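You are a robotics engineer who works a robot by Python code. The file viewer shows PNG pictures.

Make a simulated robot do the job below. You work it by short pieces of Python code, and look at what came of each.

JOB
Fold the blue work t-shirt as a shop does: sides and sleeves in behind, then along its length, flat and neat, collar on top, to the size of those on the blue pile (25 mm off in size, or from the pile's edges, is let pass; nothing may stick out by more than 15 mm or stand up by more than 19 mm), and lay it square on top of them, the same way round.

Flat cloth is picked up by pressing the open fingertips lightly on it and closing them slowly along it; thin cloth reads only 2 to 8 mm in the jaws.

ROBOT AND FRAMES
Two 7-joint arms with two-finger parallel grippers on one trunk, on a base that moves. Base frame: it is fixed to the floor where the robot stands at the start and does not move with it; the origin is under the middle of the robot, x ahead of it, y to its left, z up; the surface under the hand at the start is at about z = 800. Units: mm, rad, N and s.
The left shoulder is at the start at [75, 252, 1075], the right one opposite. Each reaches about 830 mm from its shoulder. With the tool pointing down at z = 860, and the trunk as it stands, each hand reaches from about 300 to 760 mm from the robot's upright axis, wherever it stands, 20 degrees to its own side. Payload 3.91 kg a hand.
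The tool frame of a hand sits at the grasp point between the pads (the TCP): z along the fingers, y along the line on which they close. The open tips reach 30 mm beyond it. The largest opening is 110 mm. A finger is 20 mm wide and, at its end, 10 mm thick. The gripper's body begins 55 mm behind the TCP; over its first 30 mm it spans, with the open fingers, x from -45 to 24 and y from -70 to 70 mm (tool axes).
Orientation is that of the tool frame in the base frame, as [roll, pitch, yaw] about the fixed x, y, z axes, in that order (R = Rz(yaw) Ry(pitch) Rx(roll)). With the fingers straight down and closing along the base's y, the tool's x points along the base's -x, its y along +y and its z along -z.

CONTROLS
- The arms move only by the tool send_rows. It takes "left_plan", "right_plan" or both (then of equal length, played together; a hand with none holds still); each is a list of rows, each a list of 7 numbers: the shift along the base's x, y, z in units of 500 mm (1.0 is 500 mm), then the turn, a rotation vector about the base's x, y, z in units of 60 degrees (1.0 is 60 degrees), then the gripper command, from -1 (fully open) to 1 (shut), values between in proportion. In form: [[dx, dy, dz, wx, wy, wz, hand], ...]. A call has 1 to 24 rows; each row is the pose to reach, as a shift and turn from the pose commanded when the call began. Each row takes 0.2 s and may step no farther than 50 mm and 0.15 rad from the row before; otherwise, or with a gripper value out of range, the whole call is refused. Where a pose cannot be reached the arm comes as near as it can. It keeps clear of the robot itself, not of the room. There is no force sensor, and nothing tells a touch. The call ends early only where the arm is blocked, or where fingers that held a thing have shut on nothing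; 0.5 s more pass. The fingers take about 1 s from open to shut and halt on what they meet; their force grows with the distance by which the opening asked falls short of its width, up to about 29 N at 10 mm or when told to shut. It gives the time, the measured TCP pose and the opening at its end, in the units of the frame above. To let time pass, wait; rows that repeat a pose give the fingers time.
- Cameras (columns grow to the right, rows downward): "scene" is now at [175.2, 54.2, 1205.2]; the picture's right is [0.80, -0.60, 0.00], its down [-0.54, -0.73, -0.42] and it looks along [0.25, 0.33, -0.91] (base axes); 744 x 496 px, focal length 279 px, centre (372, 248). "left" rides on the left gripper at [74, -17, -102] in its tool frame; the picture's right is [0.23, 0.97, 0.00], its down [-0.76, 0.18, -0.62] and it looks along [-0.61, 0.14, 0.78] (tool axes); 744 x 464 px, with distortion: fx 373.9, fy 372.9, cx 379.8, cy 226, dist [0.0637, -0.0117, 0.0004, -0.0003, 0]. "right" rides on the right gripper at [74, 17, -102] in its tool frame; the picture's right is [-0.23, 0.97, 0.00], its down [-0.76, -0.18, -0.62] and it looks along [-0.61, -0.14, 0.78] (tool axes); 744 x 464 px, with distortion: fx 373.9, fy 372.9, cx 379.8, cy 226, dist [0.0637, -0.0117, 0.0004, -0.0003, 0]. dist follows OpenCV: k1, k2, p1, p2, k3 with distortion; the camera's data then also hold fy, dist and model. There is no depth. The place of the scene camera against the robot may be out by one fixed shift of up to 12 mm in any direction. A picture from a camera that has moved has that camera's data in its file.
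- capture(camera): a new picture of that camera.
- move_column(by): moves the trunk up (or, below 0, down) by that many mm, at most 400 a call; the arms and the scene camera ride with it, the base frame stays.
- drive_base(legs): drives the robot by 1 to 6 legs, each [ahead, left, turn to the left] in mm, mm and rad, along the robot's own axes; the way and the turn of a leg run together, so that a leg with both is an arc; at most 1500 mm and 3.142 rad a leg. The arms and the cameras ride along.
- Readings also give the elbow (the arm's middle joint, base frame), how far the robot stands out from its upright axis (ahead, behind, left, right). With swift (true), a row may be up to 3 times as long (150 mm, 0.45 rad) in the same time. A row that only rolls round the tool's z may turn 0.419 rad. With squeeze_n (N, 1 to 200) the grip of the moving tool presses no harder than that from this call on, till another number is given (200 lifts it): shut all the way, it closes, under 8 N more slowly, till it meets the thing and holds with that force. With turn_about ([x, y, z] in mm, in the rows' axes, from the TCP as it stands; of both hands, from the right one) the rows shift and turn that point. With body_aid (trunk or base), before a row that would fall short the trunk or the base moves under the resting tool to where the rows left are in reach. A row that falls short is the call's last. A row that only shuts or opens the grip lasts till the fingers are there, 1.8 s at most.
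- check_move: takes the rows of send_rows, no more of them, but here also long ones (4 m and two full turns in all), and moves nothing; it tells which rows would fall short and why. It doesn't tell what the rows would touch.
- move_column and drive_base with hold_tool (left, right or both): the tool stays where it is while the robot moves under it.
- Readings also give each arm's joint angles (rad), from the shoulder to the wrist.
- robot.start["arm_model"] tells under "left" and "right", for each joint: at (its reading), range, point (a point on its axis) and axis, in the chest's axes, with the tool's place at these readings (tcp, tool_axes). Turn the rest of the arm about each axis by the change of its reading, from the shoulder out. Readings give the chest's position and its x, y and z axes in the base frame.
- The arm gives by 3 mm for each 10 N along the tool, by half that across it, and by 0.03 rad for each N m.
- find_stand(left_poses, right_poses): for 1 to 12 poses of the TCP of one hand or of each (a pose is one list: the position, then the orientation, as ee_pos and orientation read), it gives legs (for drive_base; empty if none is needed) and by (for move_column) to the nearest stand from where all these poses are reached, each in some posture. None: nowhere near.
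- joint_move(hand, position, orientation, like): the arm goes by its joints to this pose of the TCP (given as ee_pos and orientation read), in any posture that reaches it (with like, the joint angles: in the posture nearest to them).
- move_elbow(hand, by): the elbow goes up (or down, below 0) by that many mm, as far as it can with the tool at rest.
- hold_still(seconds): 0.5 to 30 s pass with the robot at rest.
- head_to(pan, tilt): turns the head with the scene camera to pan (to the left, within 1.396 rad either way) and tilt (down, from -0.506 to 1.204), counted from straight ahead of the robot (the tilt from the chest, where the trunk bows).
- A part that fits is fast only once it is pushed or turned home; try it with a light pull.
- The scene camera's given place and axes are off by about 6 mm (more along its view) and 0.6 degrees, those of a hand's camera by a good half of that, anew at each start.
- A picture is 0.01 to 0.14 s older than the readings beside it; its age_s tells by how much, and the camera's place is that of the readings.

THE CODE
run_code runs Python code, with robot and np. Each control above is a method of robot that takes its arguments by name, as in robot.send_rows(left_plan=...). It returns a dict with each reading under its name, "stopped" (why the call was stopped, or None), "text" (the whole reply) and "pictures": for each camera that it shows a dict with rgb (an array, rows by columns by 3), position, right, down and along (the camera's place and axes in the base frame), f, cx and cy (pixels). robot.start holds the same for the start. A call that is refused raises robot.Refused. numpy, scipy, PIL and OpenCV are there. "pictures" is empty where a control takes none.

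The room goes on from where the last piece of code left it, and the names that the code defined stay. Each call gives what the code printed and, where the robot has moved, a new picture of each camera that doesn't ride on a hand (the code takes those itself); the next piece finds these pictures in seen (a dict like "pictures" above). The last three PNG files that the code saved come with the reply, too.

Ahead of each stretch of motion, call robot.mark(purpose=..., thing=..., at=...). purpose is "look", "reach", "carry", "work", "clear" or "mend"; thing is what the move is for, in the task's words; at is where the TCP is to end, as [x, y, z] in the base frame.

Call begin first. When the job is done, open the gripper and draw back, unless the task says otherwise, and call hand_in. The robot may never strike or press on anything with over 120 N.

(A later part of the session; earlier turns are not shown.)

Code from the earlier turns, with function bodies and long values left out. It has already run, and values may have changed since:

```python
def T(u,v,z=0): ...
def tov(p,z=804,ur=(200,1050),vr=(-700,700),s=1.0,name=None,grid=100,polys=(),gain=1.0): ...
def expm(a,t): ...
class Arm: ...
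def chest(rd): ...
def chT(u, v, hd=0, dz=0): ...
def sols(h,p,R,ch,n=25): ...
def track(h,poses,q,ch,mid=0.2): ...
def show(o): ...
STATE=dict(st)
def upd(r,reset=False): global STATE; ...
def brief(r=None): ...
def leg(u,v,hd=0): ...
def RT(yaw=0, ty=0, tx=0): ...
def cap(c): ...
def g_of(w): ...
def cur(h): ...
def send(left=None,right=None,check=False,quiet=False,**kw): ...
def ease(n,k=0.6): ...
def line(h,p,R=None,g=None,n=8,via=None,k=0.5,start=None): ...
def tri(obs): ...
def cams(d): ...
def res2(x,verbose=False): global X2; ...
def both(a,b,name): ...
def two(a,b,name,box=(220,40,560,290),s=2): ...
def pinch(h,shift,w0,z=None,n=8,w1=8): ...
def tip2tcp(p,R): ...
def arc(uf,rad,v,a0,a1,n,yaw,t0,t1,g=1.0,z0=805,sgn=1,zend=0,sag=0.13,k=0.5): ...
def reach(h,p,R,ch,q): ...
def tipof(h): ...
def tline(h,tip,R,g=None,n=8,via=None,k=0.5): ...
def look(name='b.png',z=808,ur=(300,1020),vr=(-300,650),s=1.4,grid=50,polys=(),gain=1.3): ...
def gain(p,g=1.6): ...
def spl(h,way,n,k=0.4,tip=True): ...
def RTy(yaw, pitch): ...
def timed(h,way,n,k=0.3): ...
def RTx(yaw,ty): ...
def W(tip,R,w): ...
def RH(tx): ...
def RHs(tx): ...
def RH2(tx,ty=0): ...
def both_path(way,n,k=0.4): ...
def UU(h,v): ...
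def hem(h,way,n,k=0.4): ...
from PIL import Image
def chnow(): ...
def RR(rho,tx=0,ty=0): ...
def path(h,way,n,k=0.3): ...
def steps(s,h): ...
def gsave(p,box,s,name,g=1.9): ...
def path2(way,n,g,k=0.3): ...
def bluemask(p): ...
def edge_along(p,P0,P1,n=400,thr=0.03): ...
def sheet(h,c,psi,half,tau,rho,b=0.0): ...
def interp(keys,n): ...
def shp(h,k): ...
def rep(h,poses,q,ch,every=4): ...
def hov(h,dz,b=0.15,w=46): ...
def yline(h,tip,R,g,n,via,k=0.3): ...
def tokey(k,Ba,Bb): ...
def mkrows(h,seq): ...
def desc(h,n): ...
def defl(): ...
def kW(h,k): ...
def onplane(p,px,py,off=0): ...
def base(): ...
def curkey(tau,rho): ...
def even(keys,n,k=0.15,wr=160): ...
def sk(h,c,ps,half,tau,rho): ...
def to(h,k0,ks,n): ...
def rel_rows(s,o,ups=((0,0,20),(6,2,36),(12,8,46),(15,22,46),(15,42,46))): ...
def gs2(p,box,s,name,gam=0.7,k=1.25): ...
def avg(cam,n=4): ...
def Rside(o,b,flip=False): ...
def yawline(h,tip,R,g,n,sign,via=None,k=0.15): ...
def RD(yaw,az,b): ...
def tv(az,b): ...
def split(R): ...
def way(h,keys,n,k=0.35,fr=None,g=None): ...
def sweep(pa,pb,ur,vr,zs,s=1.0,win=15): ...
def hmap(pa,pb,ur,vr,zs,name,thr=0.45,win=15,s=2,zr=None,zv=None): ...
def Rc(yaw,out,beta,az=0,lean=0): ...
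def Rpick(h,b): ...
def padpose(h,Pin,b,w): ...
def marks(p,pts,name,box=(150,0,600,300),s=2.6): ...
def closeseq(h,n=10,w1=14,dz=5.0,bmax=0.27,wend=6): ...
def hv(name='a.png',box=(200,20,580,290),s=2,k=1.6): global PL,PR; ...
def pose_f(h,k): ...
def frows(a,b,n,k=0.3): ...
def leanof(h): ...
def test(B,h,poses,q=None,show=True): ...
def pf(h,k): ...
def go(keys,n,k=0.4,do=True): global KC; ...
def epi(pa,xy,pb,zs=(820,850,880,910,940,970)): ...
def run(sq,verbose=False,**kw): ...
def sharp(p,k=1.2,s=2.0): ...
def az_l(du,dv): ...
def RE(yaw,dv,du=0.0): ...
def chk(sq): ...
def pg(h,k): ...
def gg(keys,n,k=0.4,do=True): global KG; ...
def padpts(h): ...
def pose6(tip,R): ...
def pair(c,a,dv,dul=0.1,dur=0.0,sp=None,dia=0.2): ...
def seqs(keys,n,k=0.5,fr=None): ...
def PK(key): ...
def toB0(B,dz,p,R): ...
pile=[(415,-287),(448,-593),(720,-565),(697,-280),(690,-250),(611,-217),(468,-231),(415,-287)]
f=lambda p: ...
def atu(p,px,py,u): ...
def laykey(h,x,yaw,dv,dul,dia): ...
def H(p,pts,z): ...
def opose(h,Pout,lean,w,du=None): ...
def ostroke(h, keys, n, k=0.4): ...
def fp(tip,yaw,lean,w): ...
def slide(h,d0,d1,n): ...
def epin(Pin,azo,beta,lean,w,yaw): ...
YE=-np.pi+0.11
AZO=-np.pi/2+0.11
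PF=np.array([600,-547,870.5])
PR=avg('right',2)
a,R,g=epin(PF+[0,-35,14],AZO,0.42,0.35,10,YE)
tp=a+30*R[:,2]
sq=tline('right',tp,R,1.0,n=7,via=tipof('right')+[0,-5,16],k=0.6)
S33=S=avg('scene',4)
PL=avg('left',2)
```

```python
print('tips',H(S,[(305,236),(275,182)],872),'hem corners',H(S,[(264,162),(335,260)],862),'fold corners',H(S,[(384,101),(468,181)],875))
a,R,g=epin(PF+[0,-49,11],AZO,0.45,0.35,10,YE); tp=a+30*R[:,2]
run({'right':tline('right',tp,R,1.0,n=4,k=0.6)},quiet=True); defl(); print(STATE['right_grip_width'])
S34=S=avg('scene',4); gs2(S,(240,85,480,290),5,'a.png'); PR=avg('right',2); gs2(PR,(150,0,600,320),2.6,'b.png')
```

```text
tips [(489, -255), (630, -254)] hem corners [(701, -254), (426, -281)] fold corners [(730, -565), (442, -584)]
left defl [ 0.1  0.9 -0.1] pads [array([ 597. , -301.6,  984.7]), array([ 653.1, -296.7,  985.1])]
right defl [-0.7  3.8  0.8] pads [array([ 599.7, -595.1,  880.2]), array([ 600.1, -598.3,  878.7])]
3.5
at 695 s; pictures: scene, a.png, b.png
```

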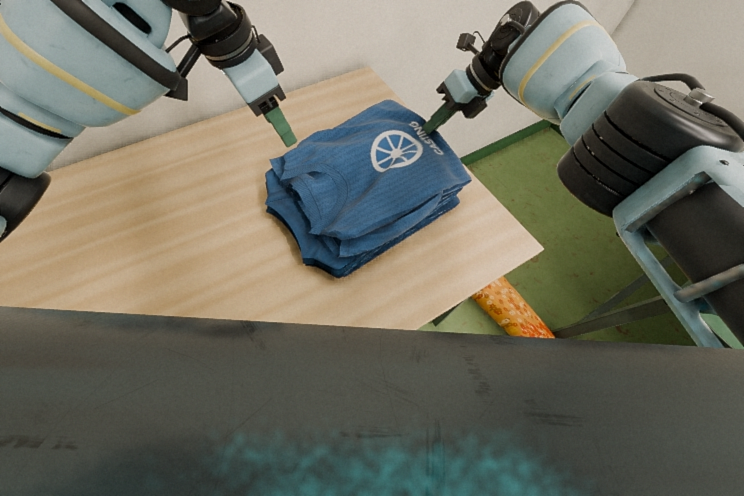

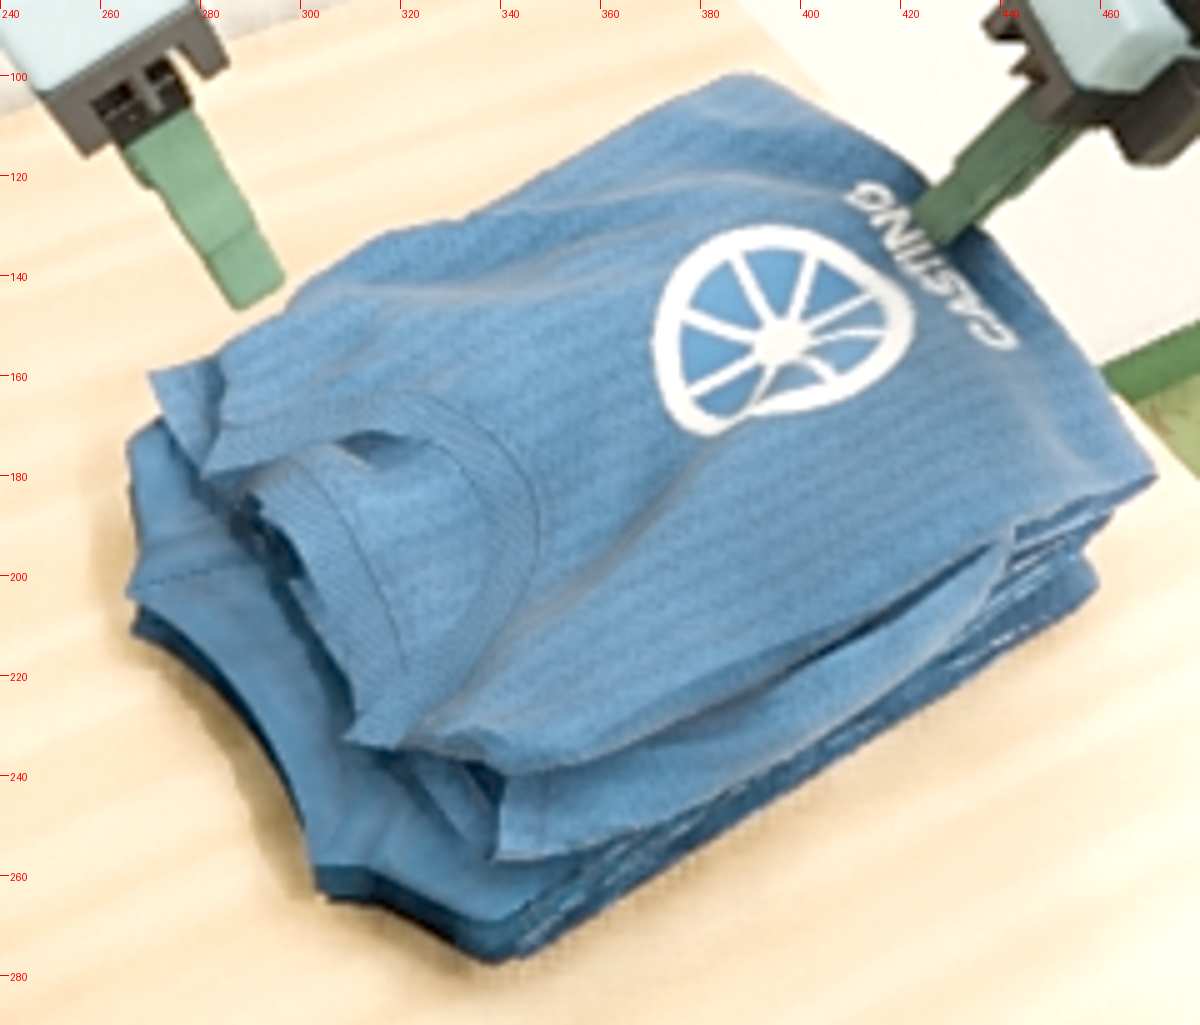

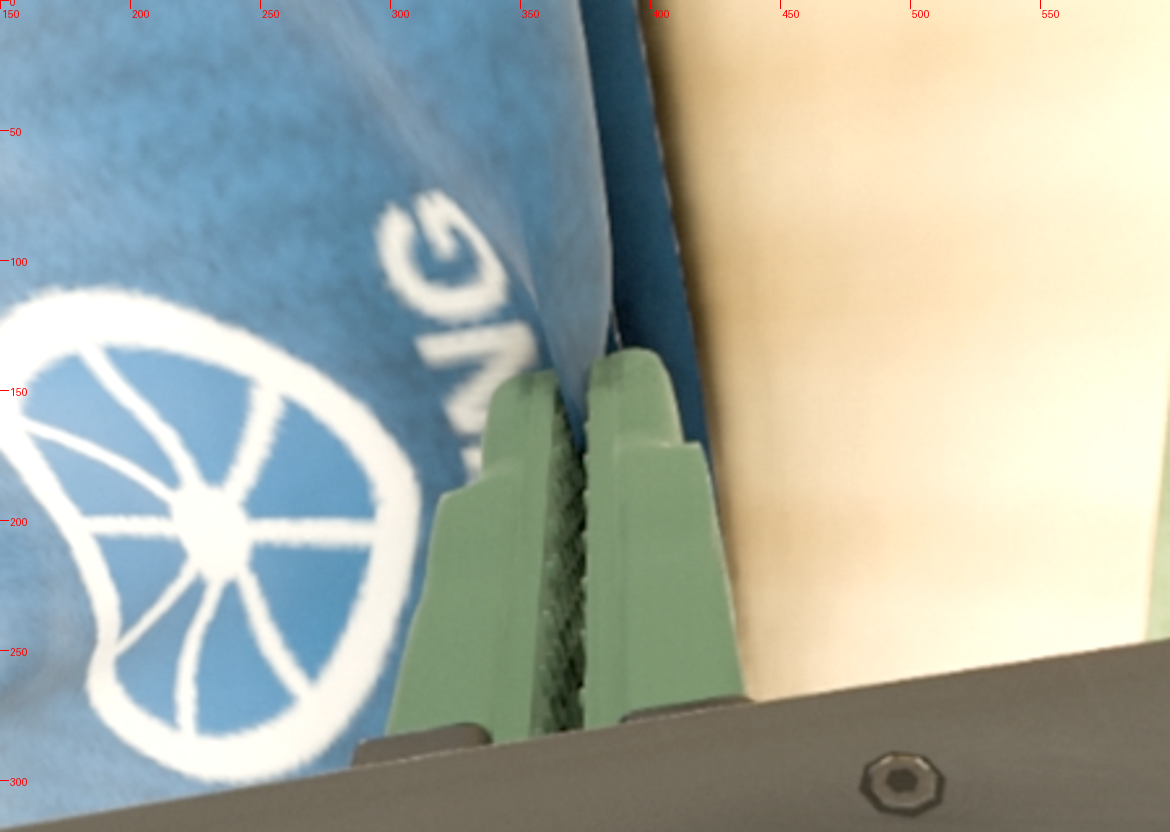

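```python
robot.mark(purpose='clear',thing='fold of the blue t-shirt',at=[float(x) for x in T(595,-590,950)])
p0,R0_,_=cur('right')
run({'right':[(p0,R0_,g_of(24)),(p0+[0,-1,8],R0_,g_of(26))]},quiet=True)
YB=-np.pi/2+0.09
PB={'left':np.array([662,-300,870.]),'right':np.array([474,-308,867.5])}
sq={'left':way('left',[([645,-290,960],YB,YB,0.18),(PB['left']+[0,0,50],YB,YB,0.15)],18,k=0.55,g=g_of(20)),
    'right':way('right',[([585,-572,945],YE+0.35,0.7,0.4),([510,-420,965],YB-0.55,0.0,0.15),(PB['right']+[0,0,53],YB,YB,0.1)],18,k=0.55,g=g_of(20),fr=[0.27,0.65,1])}
print({h:steps(sq[h],h) for h in sq})
ex={h:sq[h]+[fp(PB[h],YB,0.12,20),fp(PB[h]+[-12*(h=='right'),50,-3],YB,0.12,20)] for h in sq}
t=chk(ex); print(t)
if 'every' in t:
    robot.mark(purpose='work',thing='draw the collar end of the blue t-shirt forward and smooth it',at=[float(x) for x in T(*fp(PB['right']+[-12,40,-3],YB,0.12,20)[0])])
    run(sq)
    S35=S=avg('scene',4); PL35=PL=avg('left',3); PR35=PR=avg('right',3)
    gs2(S,(240,85,480,290),5,'a.png'); gs2(PL,(0,0,744,320),1.8,'b.png'); gs2(PR,(0,0,744,320),1.8,'c.png')
```

```text
{'left': array([5.804, 0.004]), 'right': array([39.512,  0.146])}
every row is in reach
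t 699.9 stopped None base [  78.4 -136.4] -0.582 chest [133.4, -136.2, 1182.5]
  left [ 661.9 -295.4  950.5] rot [-0.109 -0.126 -1.483] w 21.3 q [1.527, 0.555, -0.998, 1.525, 1.178, -1.707, -0.099] elb [ 576.   20. 1063.]
  right [ 472.5 -301.2  951.1] rot [-0.076 -0.081 -1.474] w 20.6 q [2.032, -0.04, -1.738, 1.566, -1.567, 1.484, -0.646] elb [ 285. -524. 1190.]
at 700 s; pictures: scene, a.png, b.png, c.png
```

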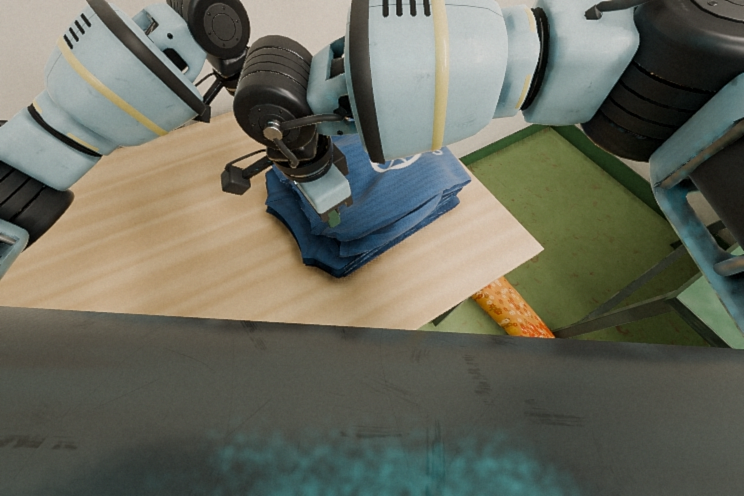

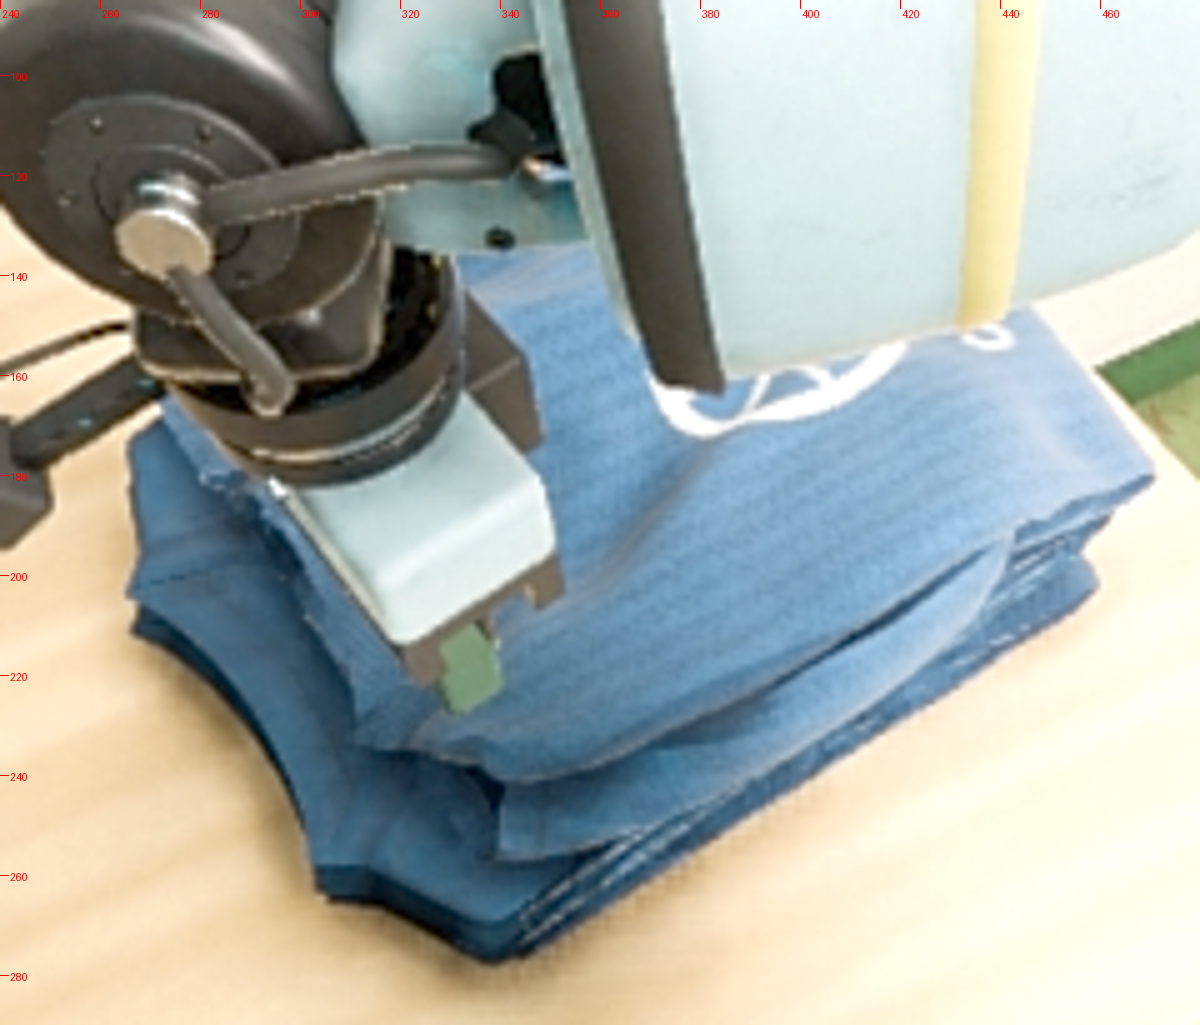

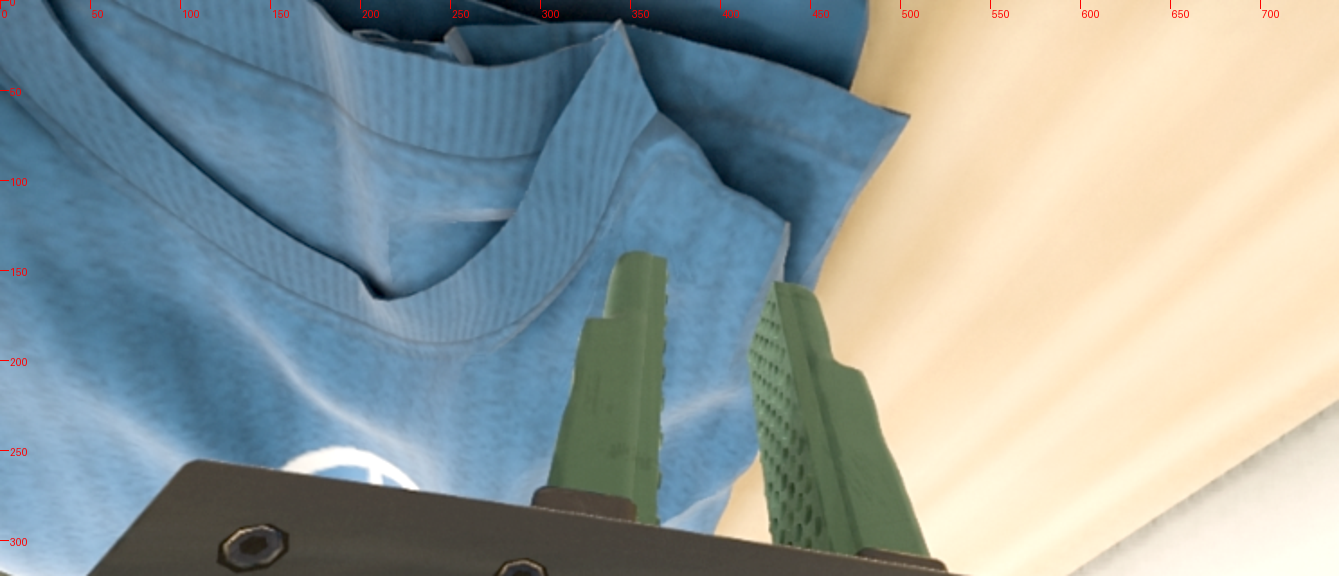

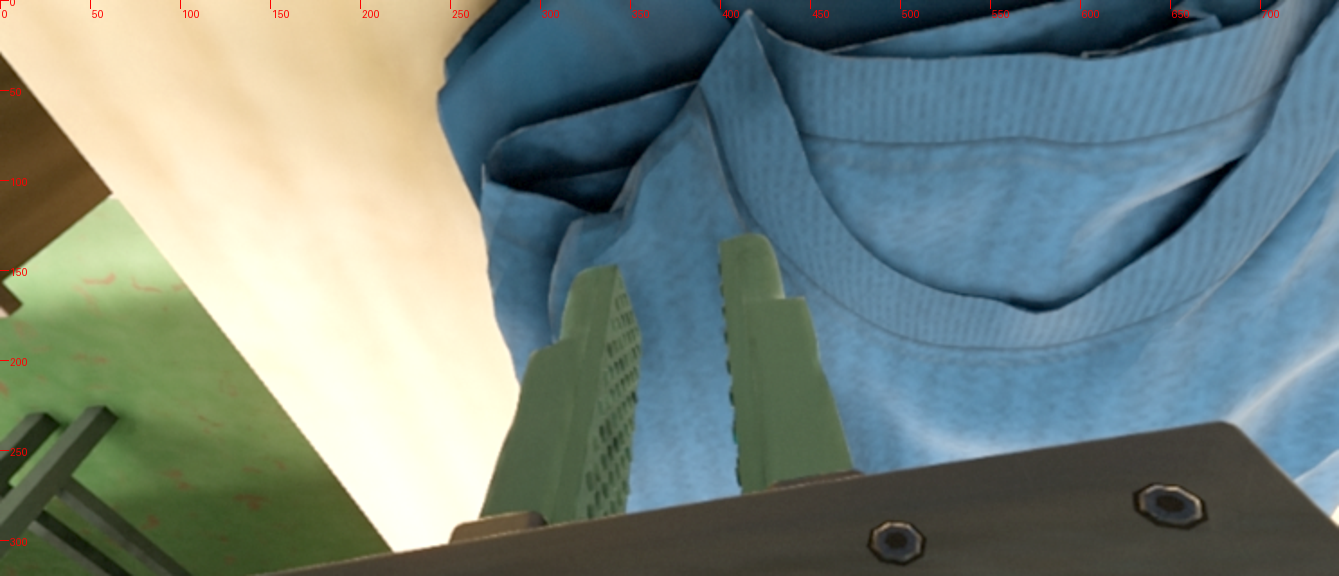

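```python
def ftips(h,P,w=20,yaw=YB):
    e=np.array([-np.sin(yaw),np.cos(yaw)]); d=np.array([np.cos(yaw),np.sin(yaw)]); out=[]
    for s in(-1,1):
        c=P[:2]+s*e*(w/2+5); out.append([c+e*a*5+d*b*10 for a,b in((1,1),(1,-1),(-1,-1),(-1,1),(1,1))])
    return out
tov(PL,z=872,ur=(540,740),vr=(-400,-200),s=4,name='a.png',grid=25,gain=1.3,polys=[pile]+ftips('left',PB['left']))
tov(PR,z=872,ur=(390,590),vr=(-400,-200),s=4,name='b.png',grid=25,gain=1.3,polys=[pile]+ftips('right',PB['right']))
Image.fromarray(np.hstack([np.array(Image.open('a.png')),np.array(Image.open('b.png'))])).save('c.png')
print(tri([(PL,344,11),(S34,281,179)]),tri([(PR,416,6),(S,309,233)]),tri([(PL,505,64),(S34,269.5,159.5)]),tri([(PR,268,97),(S,339,254)]),tri([(PL,211,166),(PR,575,173)]))
```

```text
(array([ 628.4, -268. ,  875.5]), [array([ 0.1, -3.3]), array([ 0.4, -0.4])]) (array([ 495.6, -265.1,  866. ]), [array([-0.7, -1.9]), array([ 0.3, -0.3])]) (array([ 702.1, -269.1,  863.4]), [array([ 0.7, -6.4]), array([ 0.7, -1. ])]) (array([ 425.5, -290.4,  877.3]), [array([0.2, 0.4]), array([-0. ,  0.1])]) (array([ 578.2, -361.4,  876.2]), [array([ 0.7, -5.7]), array([1. , 5.5])])
at 700 s; pictures: a.png, b.png, c.png
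```

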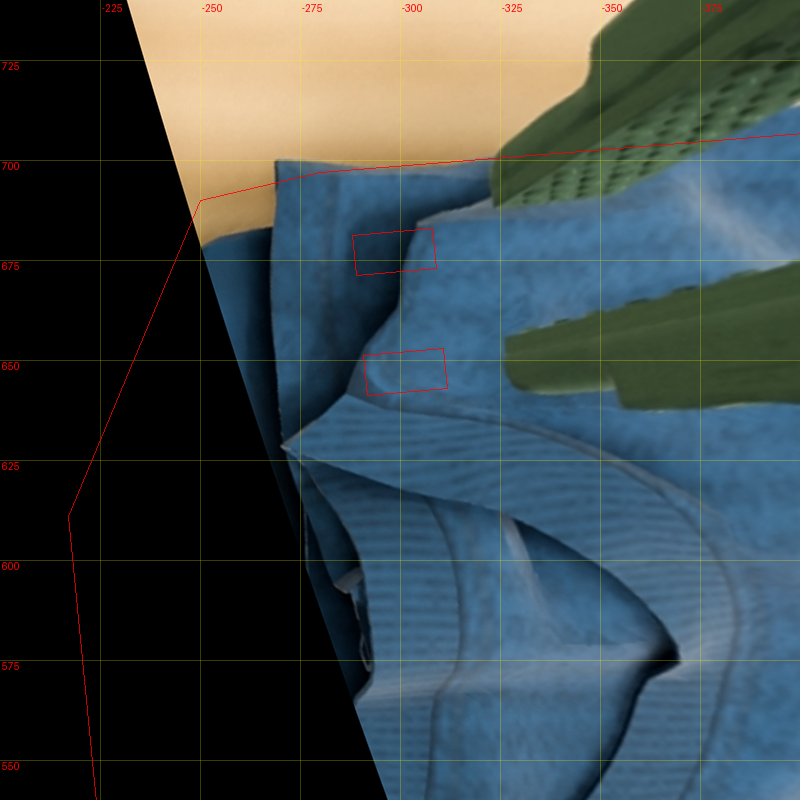

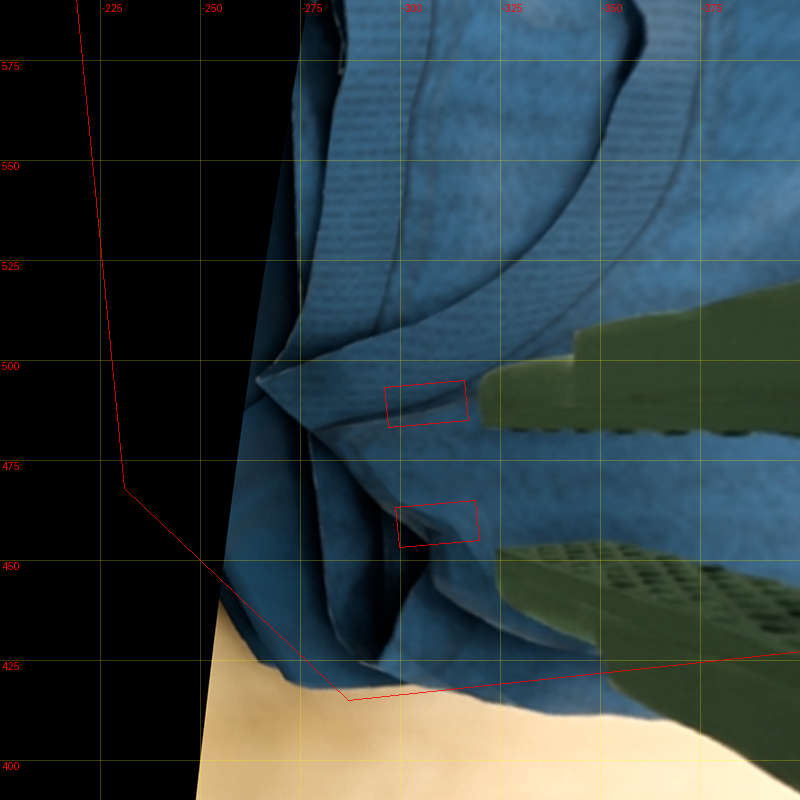

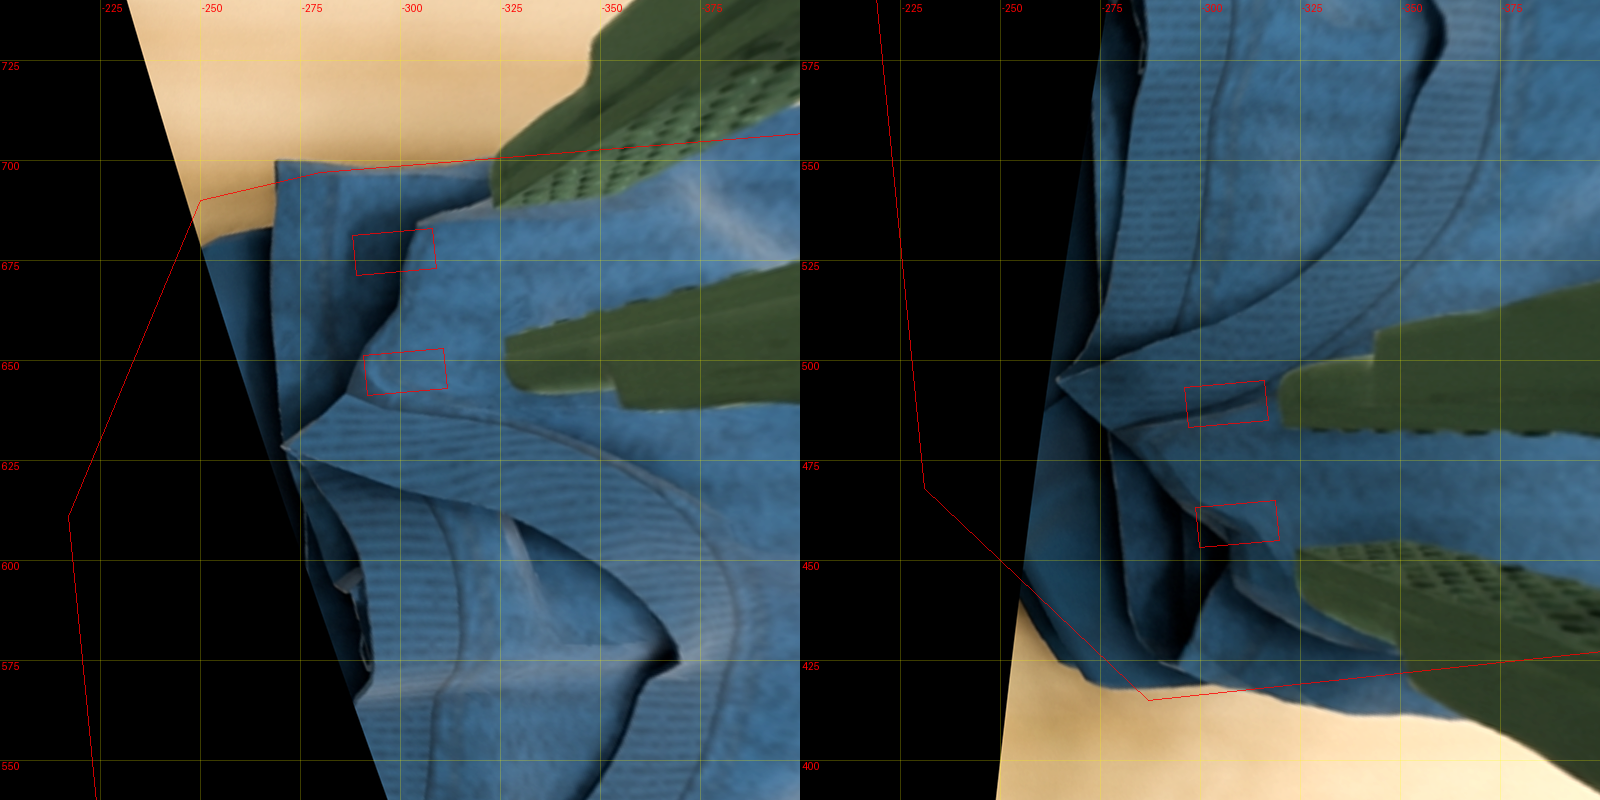

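```python
PB={'left':np.array([657,-317,870.]),'right':np.array([479,-321,868.])}
run({h:line(h,*fp(PB[h],YB,0.08,20),n=5,k=0.7) for h in PB},quiet=True); defl()
PL=avg('left',2); PR=avg('right',2); two(dict(PL,rgb=f(PL)),dict(PR,rgb=f(PR)),'b.png',(130,0,630,300),2)
```

```text
left defl [0.4 0.8 1. ] pads [array([ 647.1, -317.2,  871. ]), array([ 667.6, -315.4,  871. ])]
right defl [-1.   3.7  1.5] pads [array([ 467.8, -318.2,  869.5]), array([ 488.3, -316.3,  869.5])]
at 702 s; pictures: scene, b.png
```

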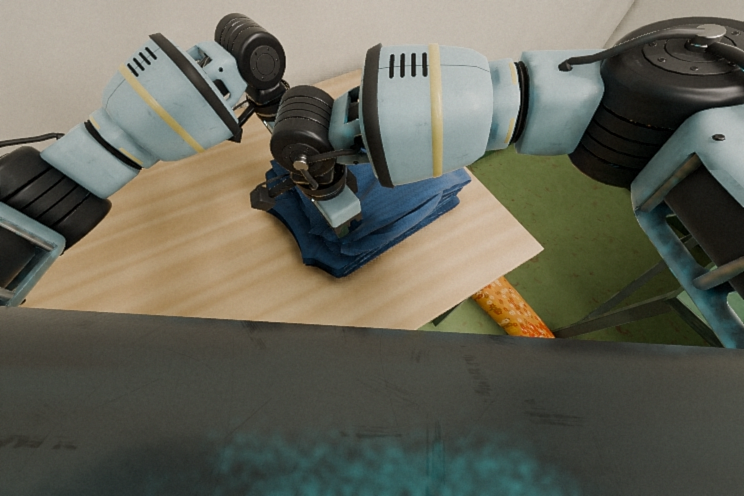

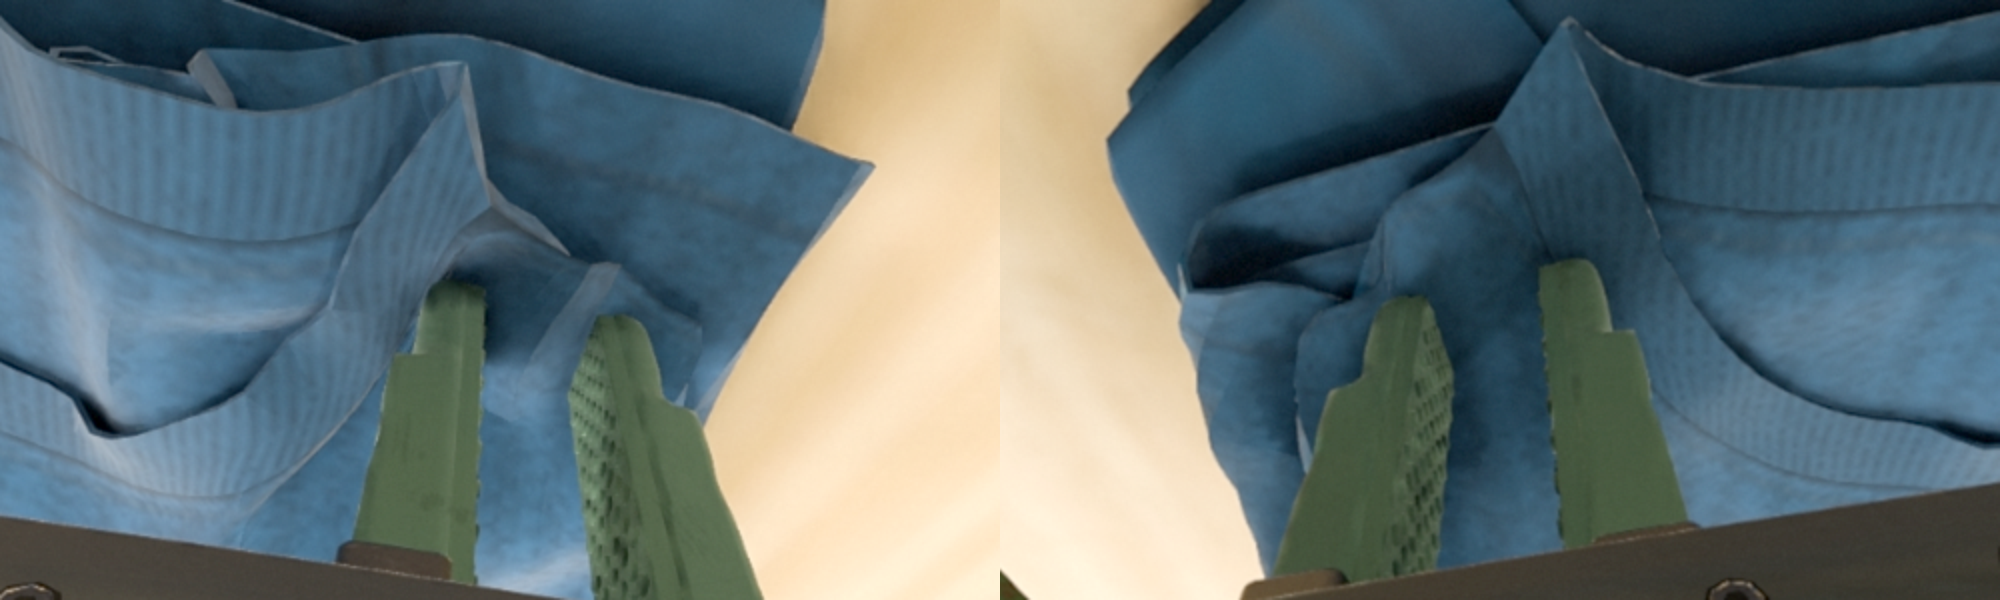

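```python
DB={'left':np.array([2,50,-1.5]),'right':np.array([-13,36,-1.0])}
def dragB(s0,s1,n): return {h:[fp(PB[h]+DB[h]*(s0+(s1-s0)*s),YB,0.08,20) for s in ease(n,0.4)] for h in PB}
run(dragB(0,0.65,7),quiet=True); defl()
S36=S=avg('scene',3); gs2(S,(240,130,480,290),5,'a.png')
PL=avg('left',2); PR=avg('right',2); two(dict(PL,rgb=f(PL)),dict(PR,rgb=f(PR)),'b.png',(130,0,630,300),2)
```

```text
left defl [0.5 0.4 0.8] pads [array([ 648.6, -285.1,  869.8]), array([ 668.8, -283.3,  869.8])]
right defl [-0.7  3.2  1.7] pads [array([ 459.7, -295.4,  869.1]), array([ 480.3, -293.5,  869.1])]
at 704 s; pictures: scene, a.png, b.png
```

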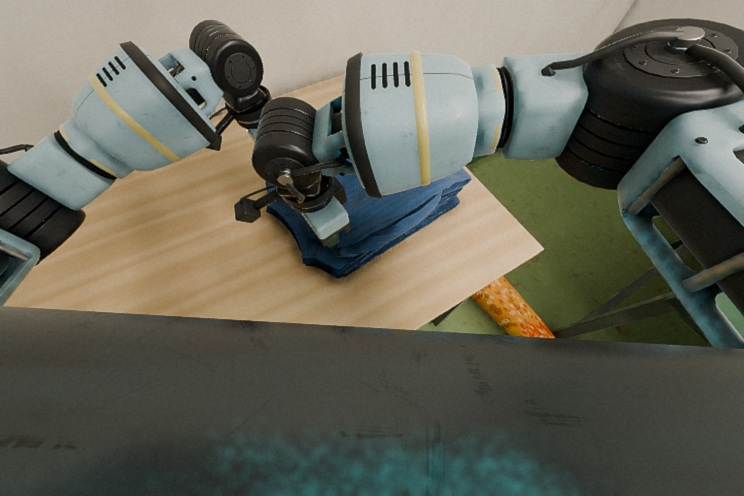

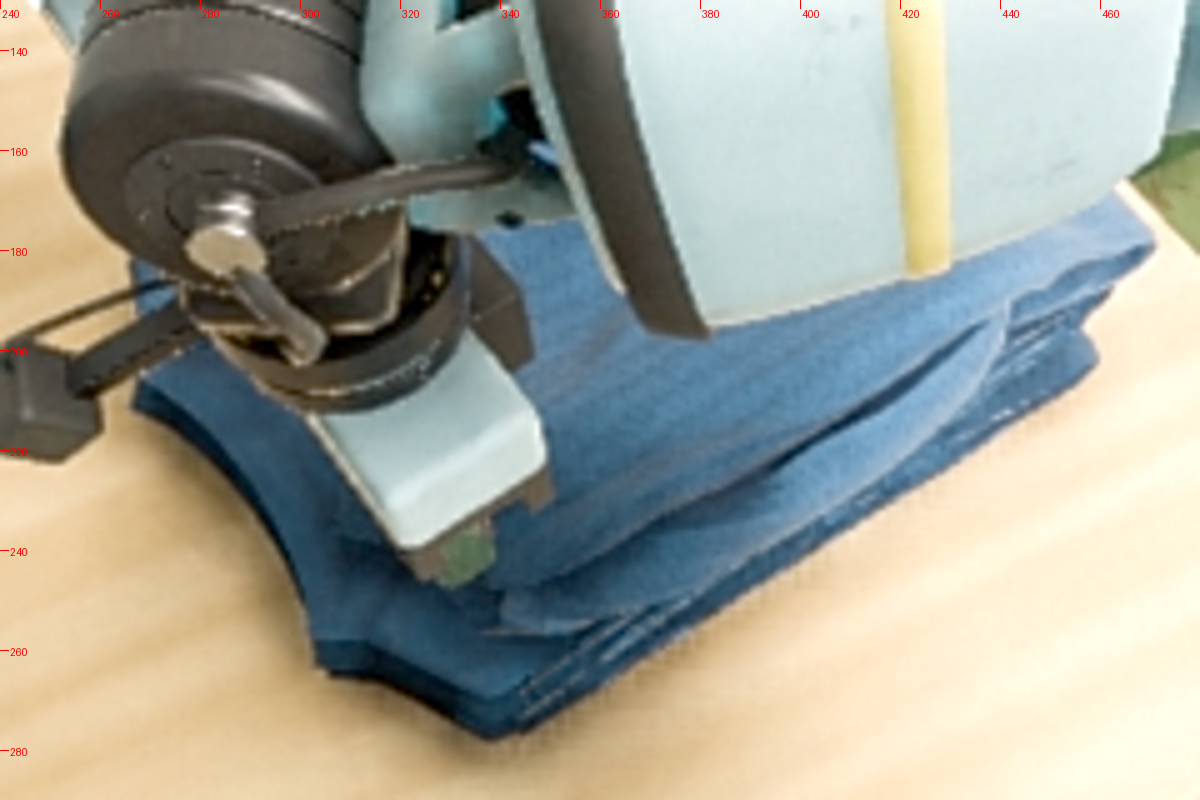

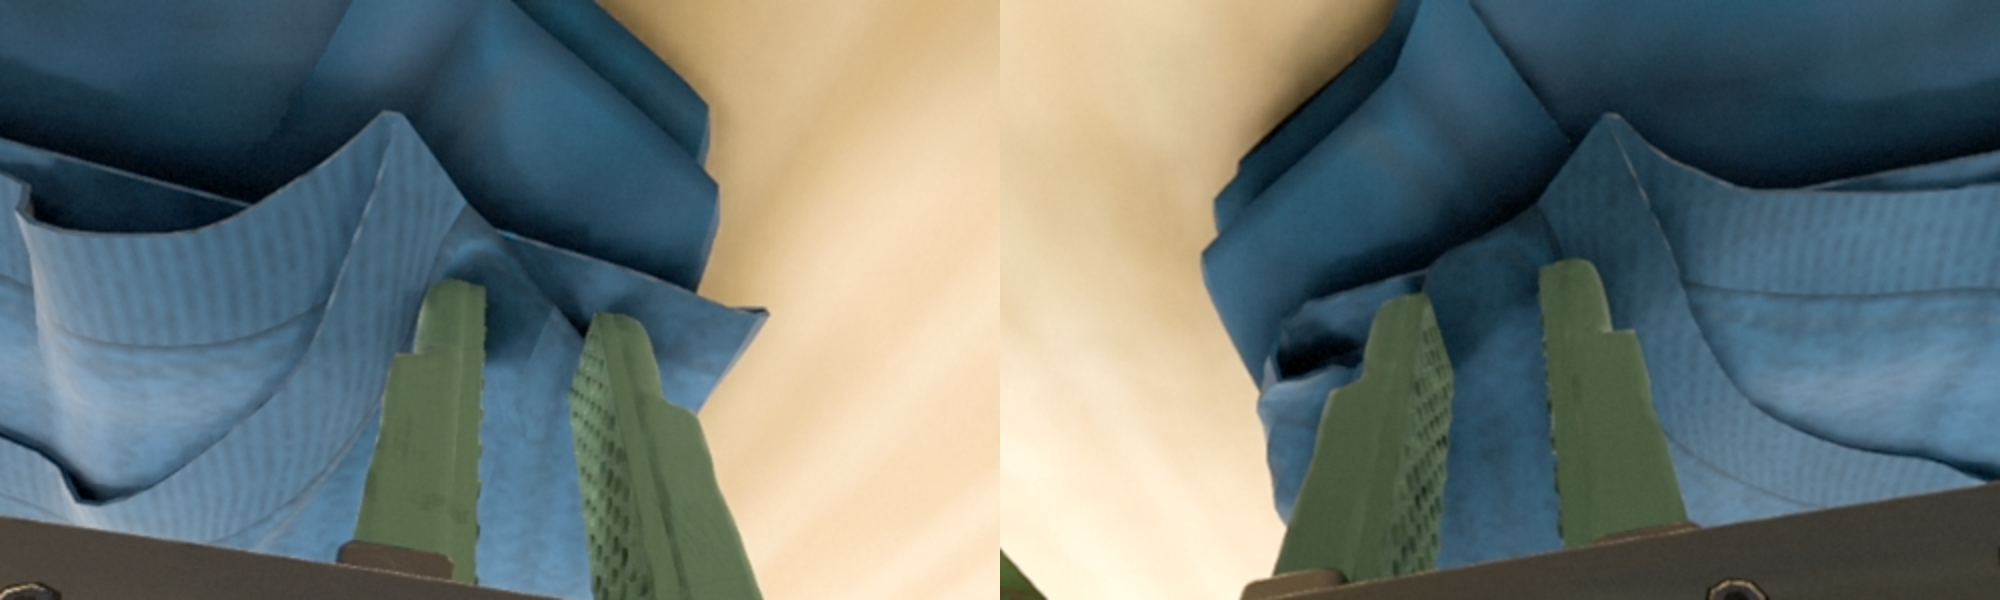

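```python
for z in (866,872,880): print(z,'far tip',H(PL,[(324,56)],z),'near tip',H(PR,[(435,57)],z),'far hem',H(PL,[(513,156)],z))
print('fold corner',H(S,[(471,179)],872),H(S35,[(471,180)],872))
tov(PL,z=872,ur=(540,740),vr=(-380,-180),s=4,name='a.png',grid=25,gain=1.3,polys=[pile])
tov(PR,z=872,ur=(390,590),vr=(-380,-180),s=4,name='b.png',grid=25,gain=1.3,polys=[pile])
Image.fromarray(np.hstack([np.array(Image.open('a.png')),np.array(Image.open('b.png'))])).save('c.png')
import os; os.remove('a.png'); os.remove('b.png')
```

```text
866 far tip [(622, -255)] near tip [(495, -258)] far hem [(699, -268)]
872 far tip [(623, -253)] near tip [(494, -255)] far hem [(696, -265)]
880 far tip [(623, -250)] near tip [(493, -252)] far hem [(692, -262)]
fold corner [(445, -595)] [(443, -594)]
at 704 s; pictures: c.png
```

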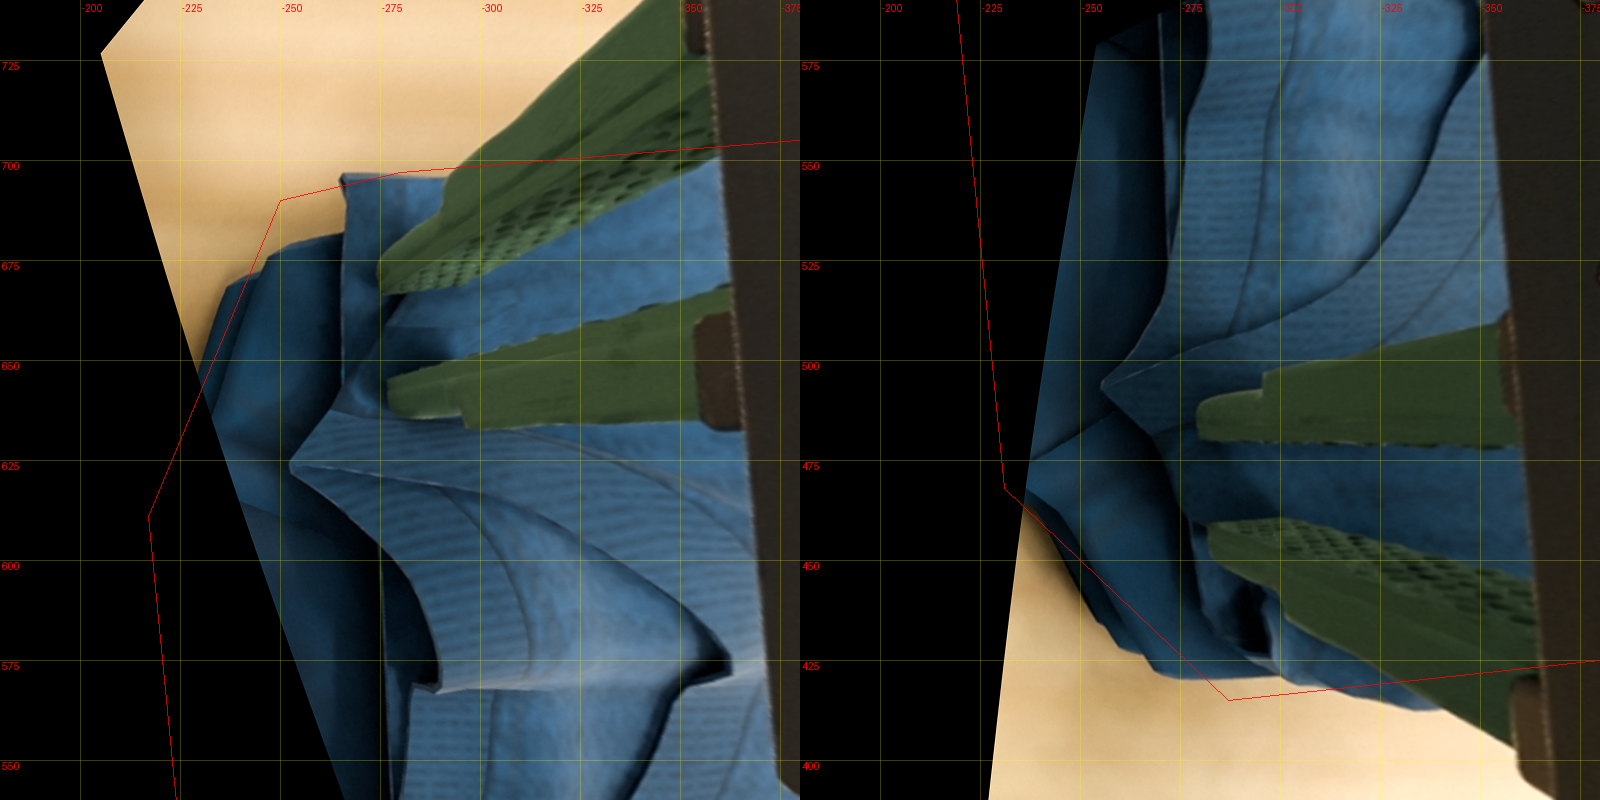

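```python
YC={'left':-np.pi+0.05,'right':0.05}; AZC=np.pi/2+0.05; LC={'left':-0.05,'right':0.14}
def cpin(h,Pin,beta,w):
    o=np.array([np.cos(AZC),np.sin(AZC),0]); R=Rc(YC[h],o,beta,0.0,LC[h]); y=R[:,1]*np.sign(R[:,1]@o); return W(np.array(Pin,float)+y*w/2,R,w)
def keyof(pose,yaw):
    a,R,g=pose; t0,y0=split(R); dd=np.cross(t0,[0,0,-1.]); az,b=az_l(*dd[:2]); return (a+30*R[:,2],y0+2*np.pi*np.round((yaw-y0)/(2*np.pi)),az,b)
PC={'left':np.array([629,-279,866.5]),'right':np.array([491,-282,866.])}
sq={'left':way('left',[([660,-284,905],YB-0.35,YB,0.08),([650,-268,915],YC['left']+0.4,YB,0.1),keyof(cpin('left',PC['left']+[0,0,34],0.12,42),YC['left'])],16,k=0.5,g=g_of(42),fr=[0.22,0.72,1]),
    'right':way('right',[([468,-295,905],YB+0.35,YB,0.08),([474,-275,915],YC['right']-0.4,-0.9,0.13),keyof(cpin('right',PC['right']+[0,0,34],0.12,42),YC['right'])],16,k=0.5,g=g_of(42),fr=[0.22,0.72,1])}
print({h:steps(sq[h],h) for h in sq})
ex={h:sq[h]+[cpin(h,PC[h],0.12,42),cpin(h,PC[h],0.28,10),cpin(h,PC[h]+[(-14 if h=='right' else -2),40,12],0.35,10)] for h in sq}
t=chk(ex); print(t)
if 'every' in t:
    robot.mark(purpose='reach',thing='collar tips of the blue t-shirt',at=[float(x) for x in T(*cpin('right',PC['right'],0.12,42)[0])])
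    run(sq)
    PL37=PL=avg('left',3); PR37=PR=avg('right',3)
    gs2(PL,(200,0,744,330),2.4,'a.png'); gs2(PR,(0,0,544,330),2.4,'b.png')
```

```text
{'left': array([9.971, 0.143]), 'right': array([10.488,  0.126])}
every row is in reach
t 707.7 stopped None base [  78.4 -136.4] -0.582 chest [134.1, -136.7, 1181.2]
  left [ 629.5 -253.9  927.8] rot [-0.071 -0.193 -3.087] w 42.3 q [1.531, 0.709, -1.124, 1.702, 1.312, -1.632, -1.614] elb [ 579.   70. 1070.]
  right [ 484.  -254.6  928.5] rot [-0.113 -0.144  0.061] w 40.6 q [2.021, -0.148, -1.791, 1.567, -1.702, 1.382, -2.042] elb [ 300. -491. 1183.]
at 708 s; pictures: scene, a.png, b.png
```

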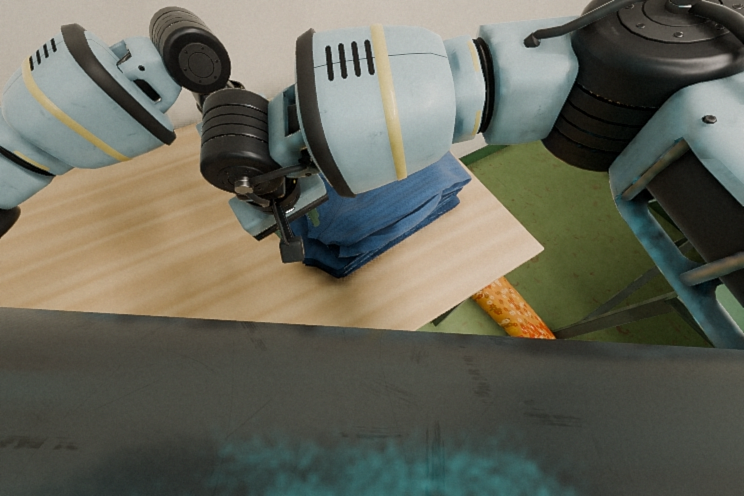

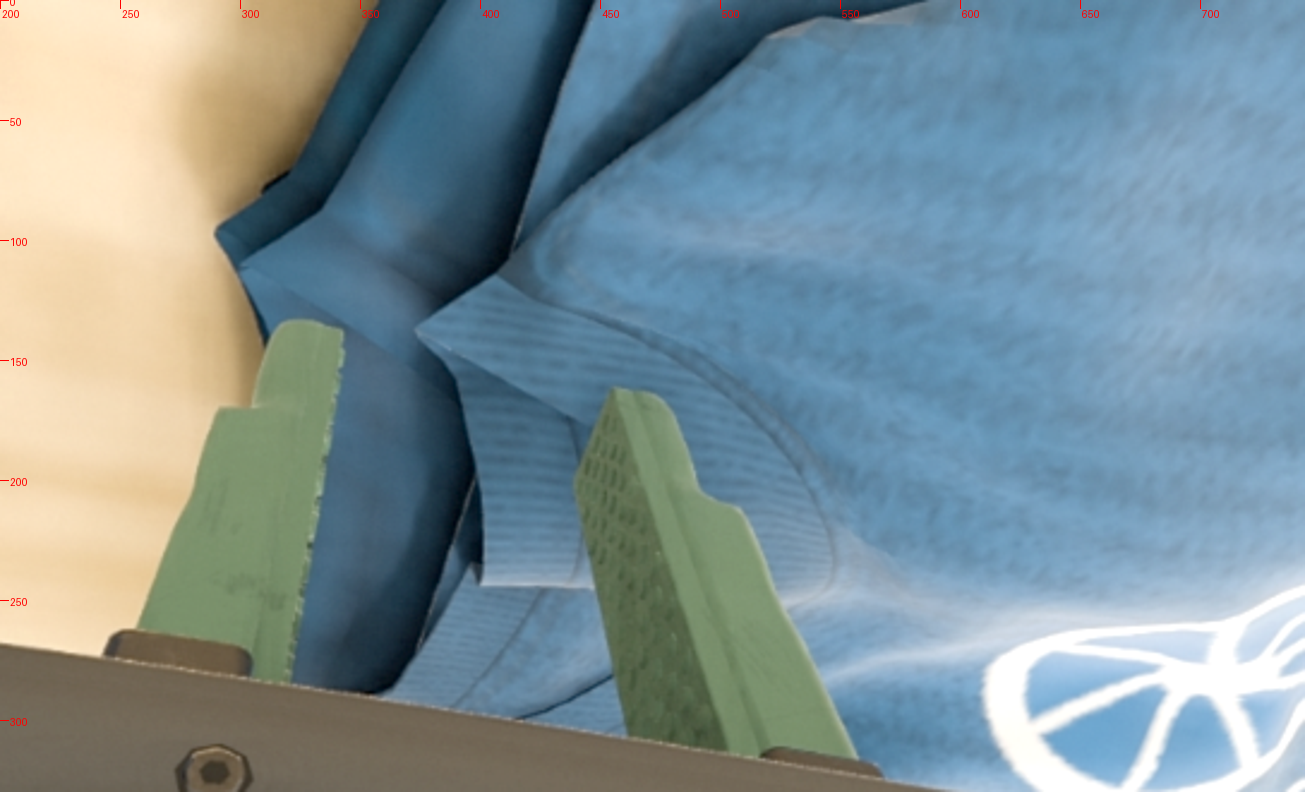

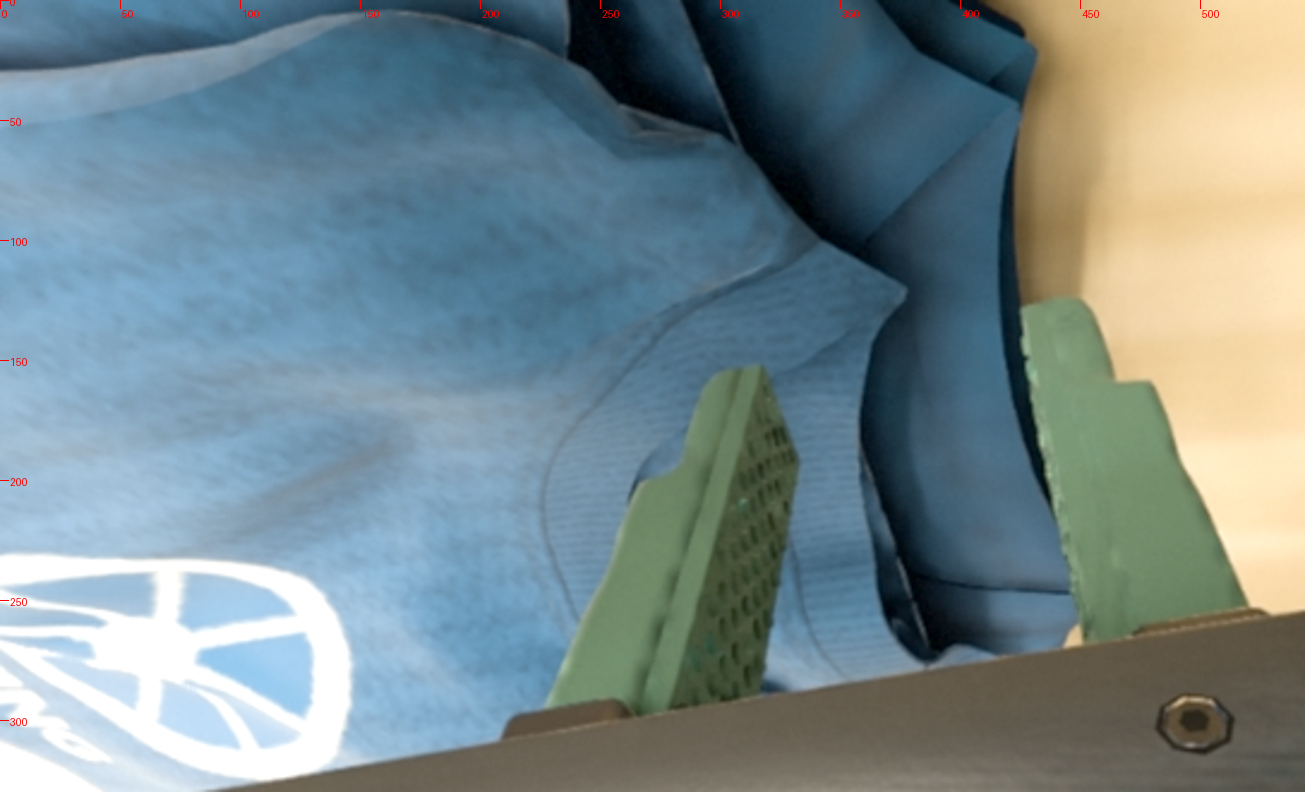

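```python
print(tri([(PL,372,137),(PL35 if False else PL,372,137)]) if False else '', 'far tip',H(PL,[(372,137),(407,114),(417,98),(445,3)],868),H(PL,[(372,137)],875),'near tip',H(PR,[(378,122),(343,100),(306,57)],868))
print('pile tips',H(PL,[(298,112)],852),H(PR,[(424,44)],852))
def cpts(h):
    a,R,g=cpin(h,PC[h],0.12,42); tip=a+30*R[:,2]
    return [tip+s*R[:,1]*21+k*R[:,0]*10+[0,0,2] for s in(-1,1) for k in(-1,1)]
marks(PL,cpts('left'),'a.png',box=(250,20,560,260),s=3.2); marks(PR,cpts('right'),'b.png',box=(200,20,510,260),s=3.2)
Image.fromarray(np.hstack([np.array(Image.open('a.png')),np.array(Image.open('b.png'))])).save('c.png'); os.remove('a.png'); os.remove('b.png')
```

```text
far tip [(622, -255), (636, -267), (644, -269), (679, -267)] [(626, -254)] near tip [(490, -259), (478, -272), (458, -282)]
pile tips [(619, -222)] [(466, -236)]
at 708 s; pictures: c.png
```

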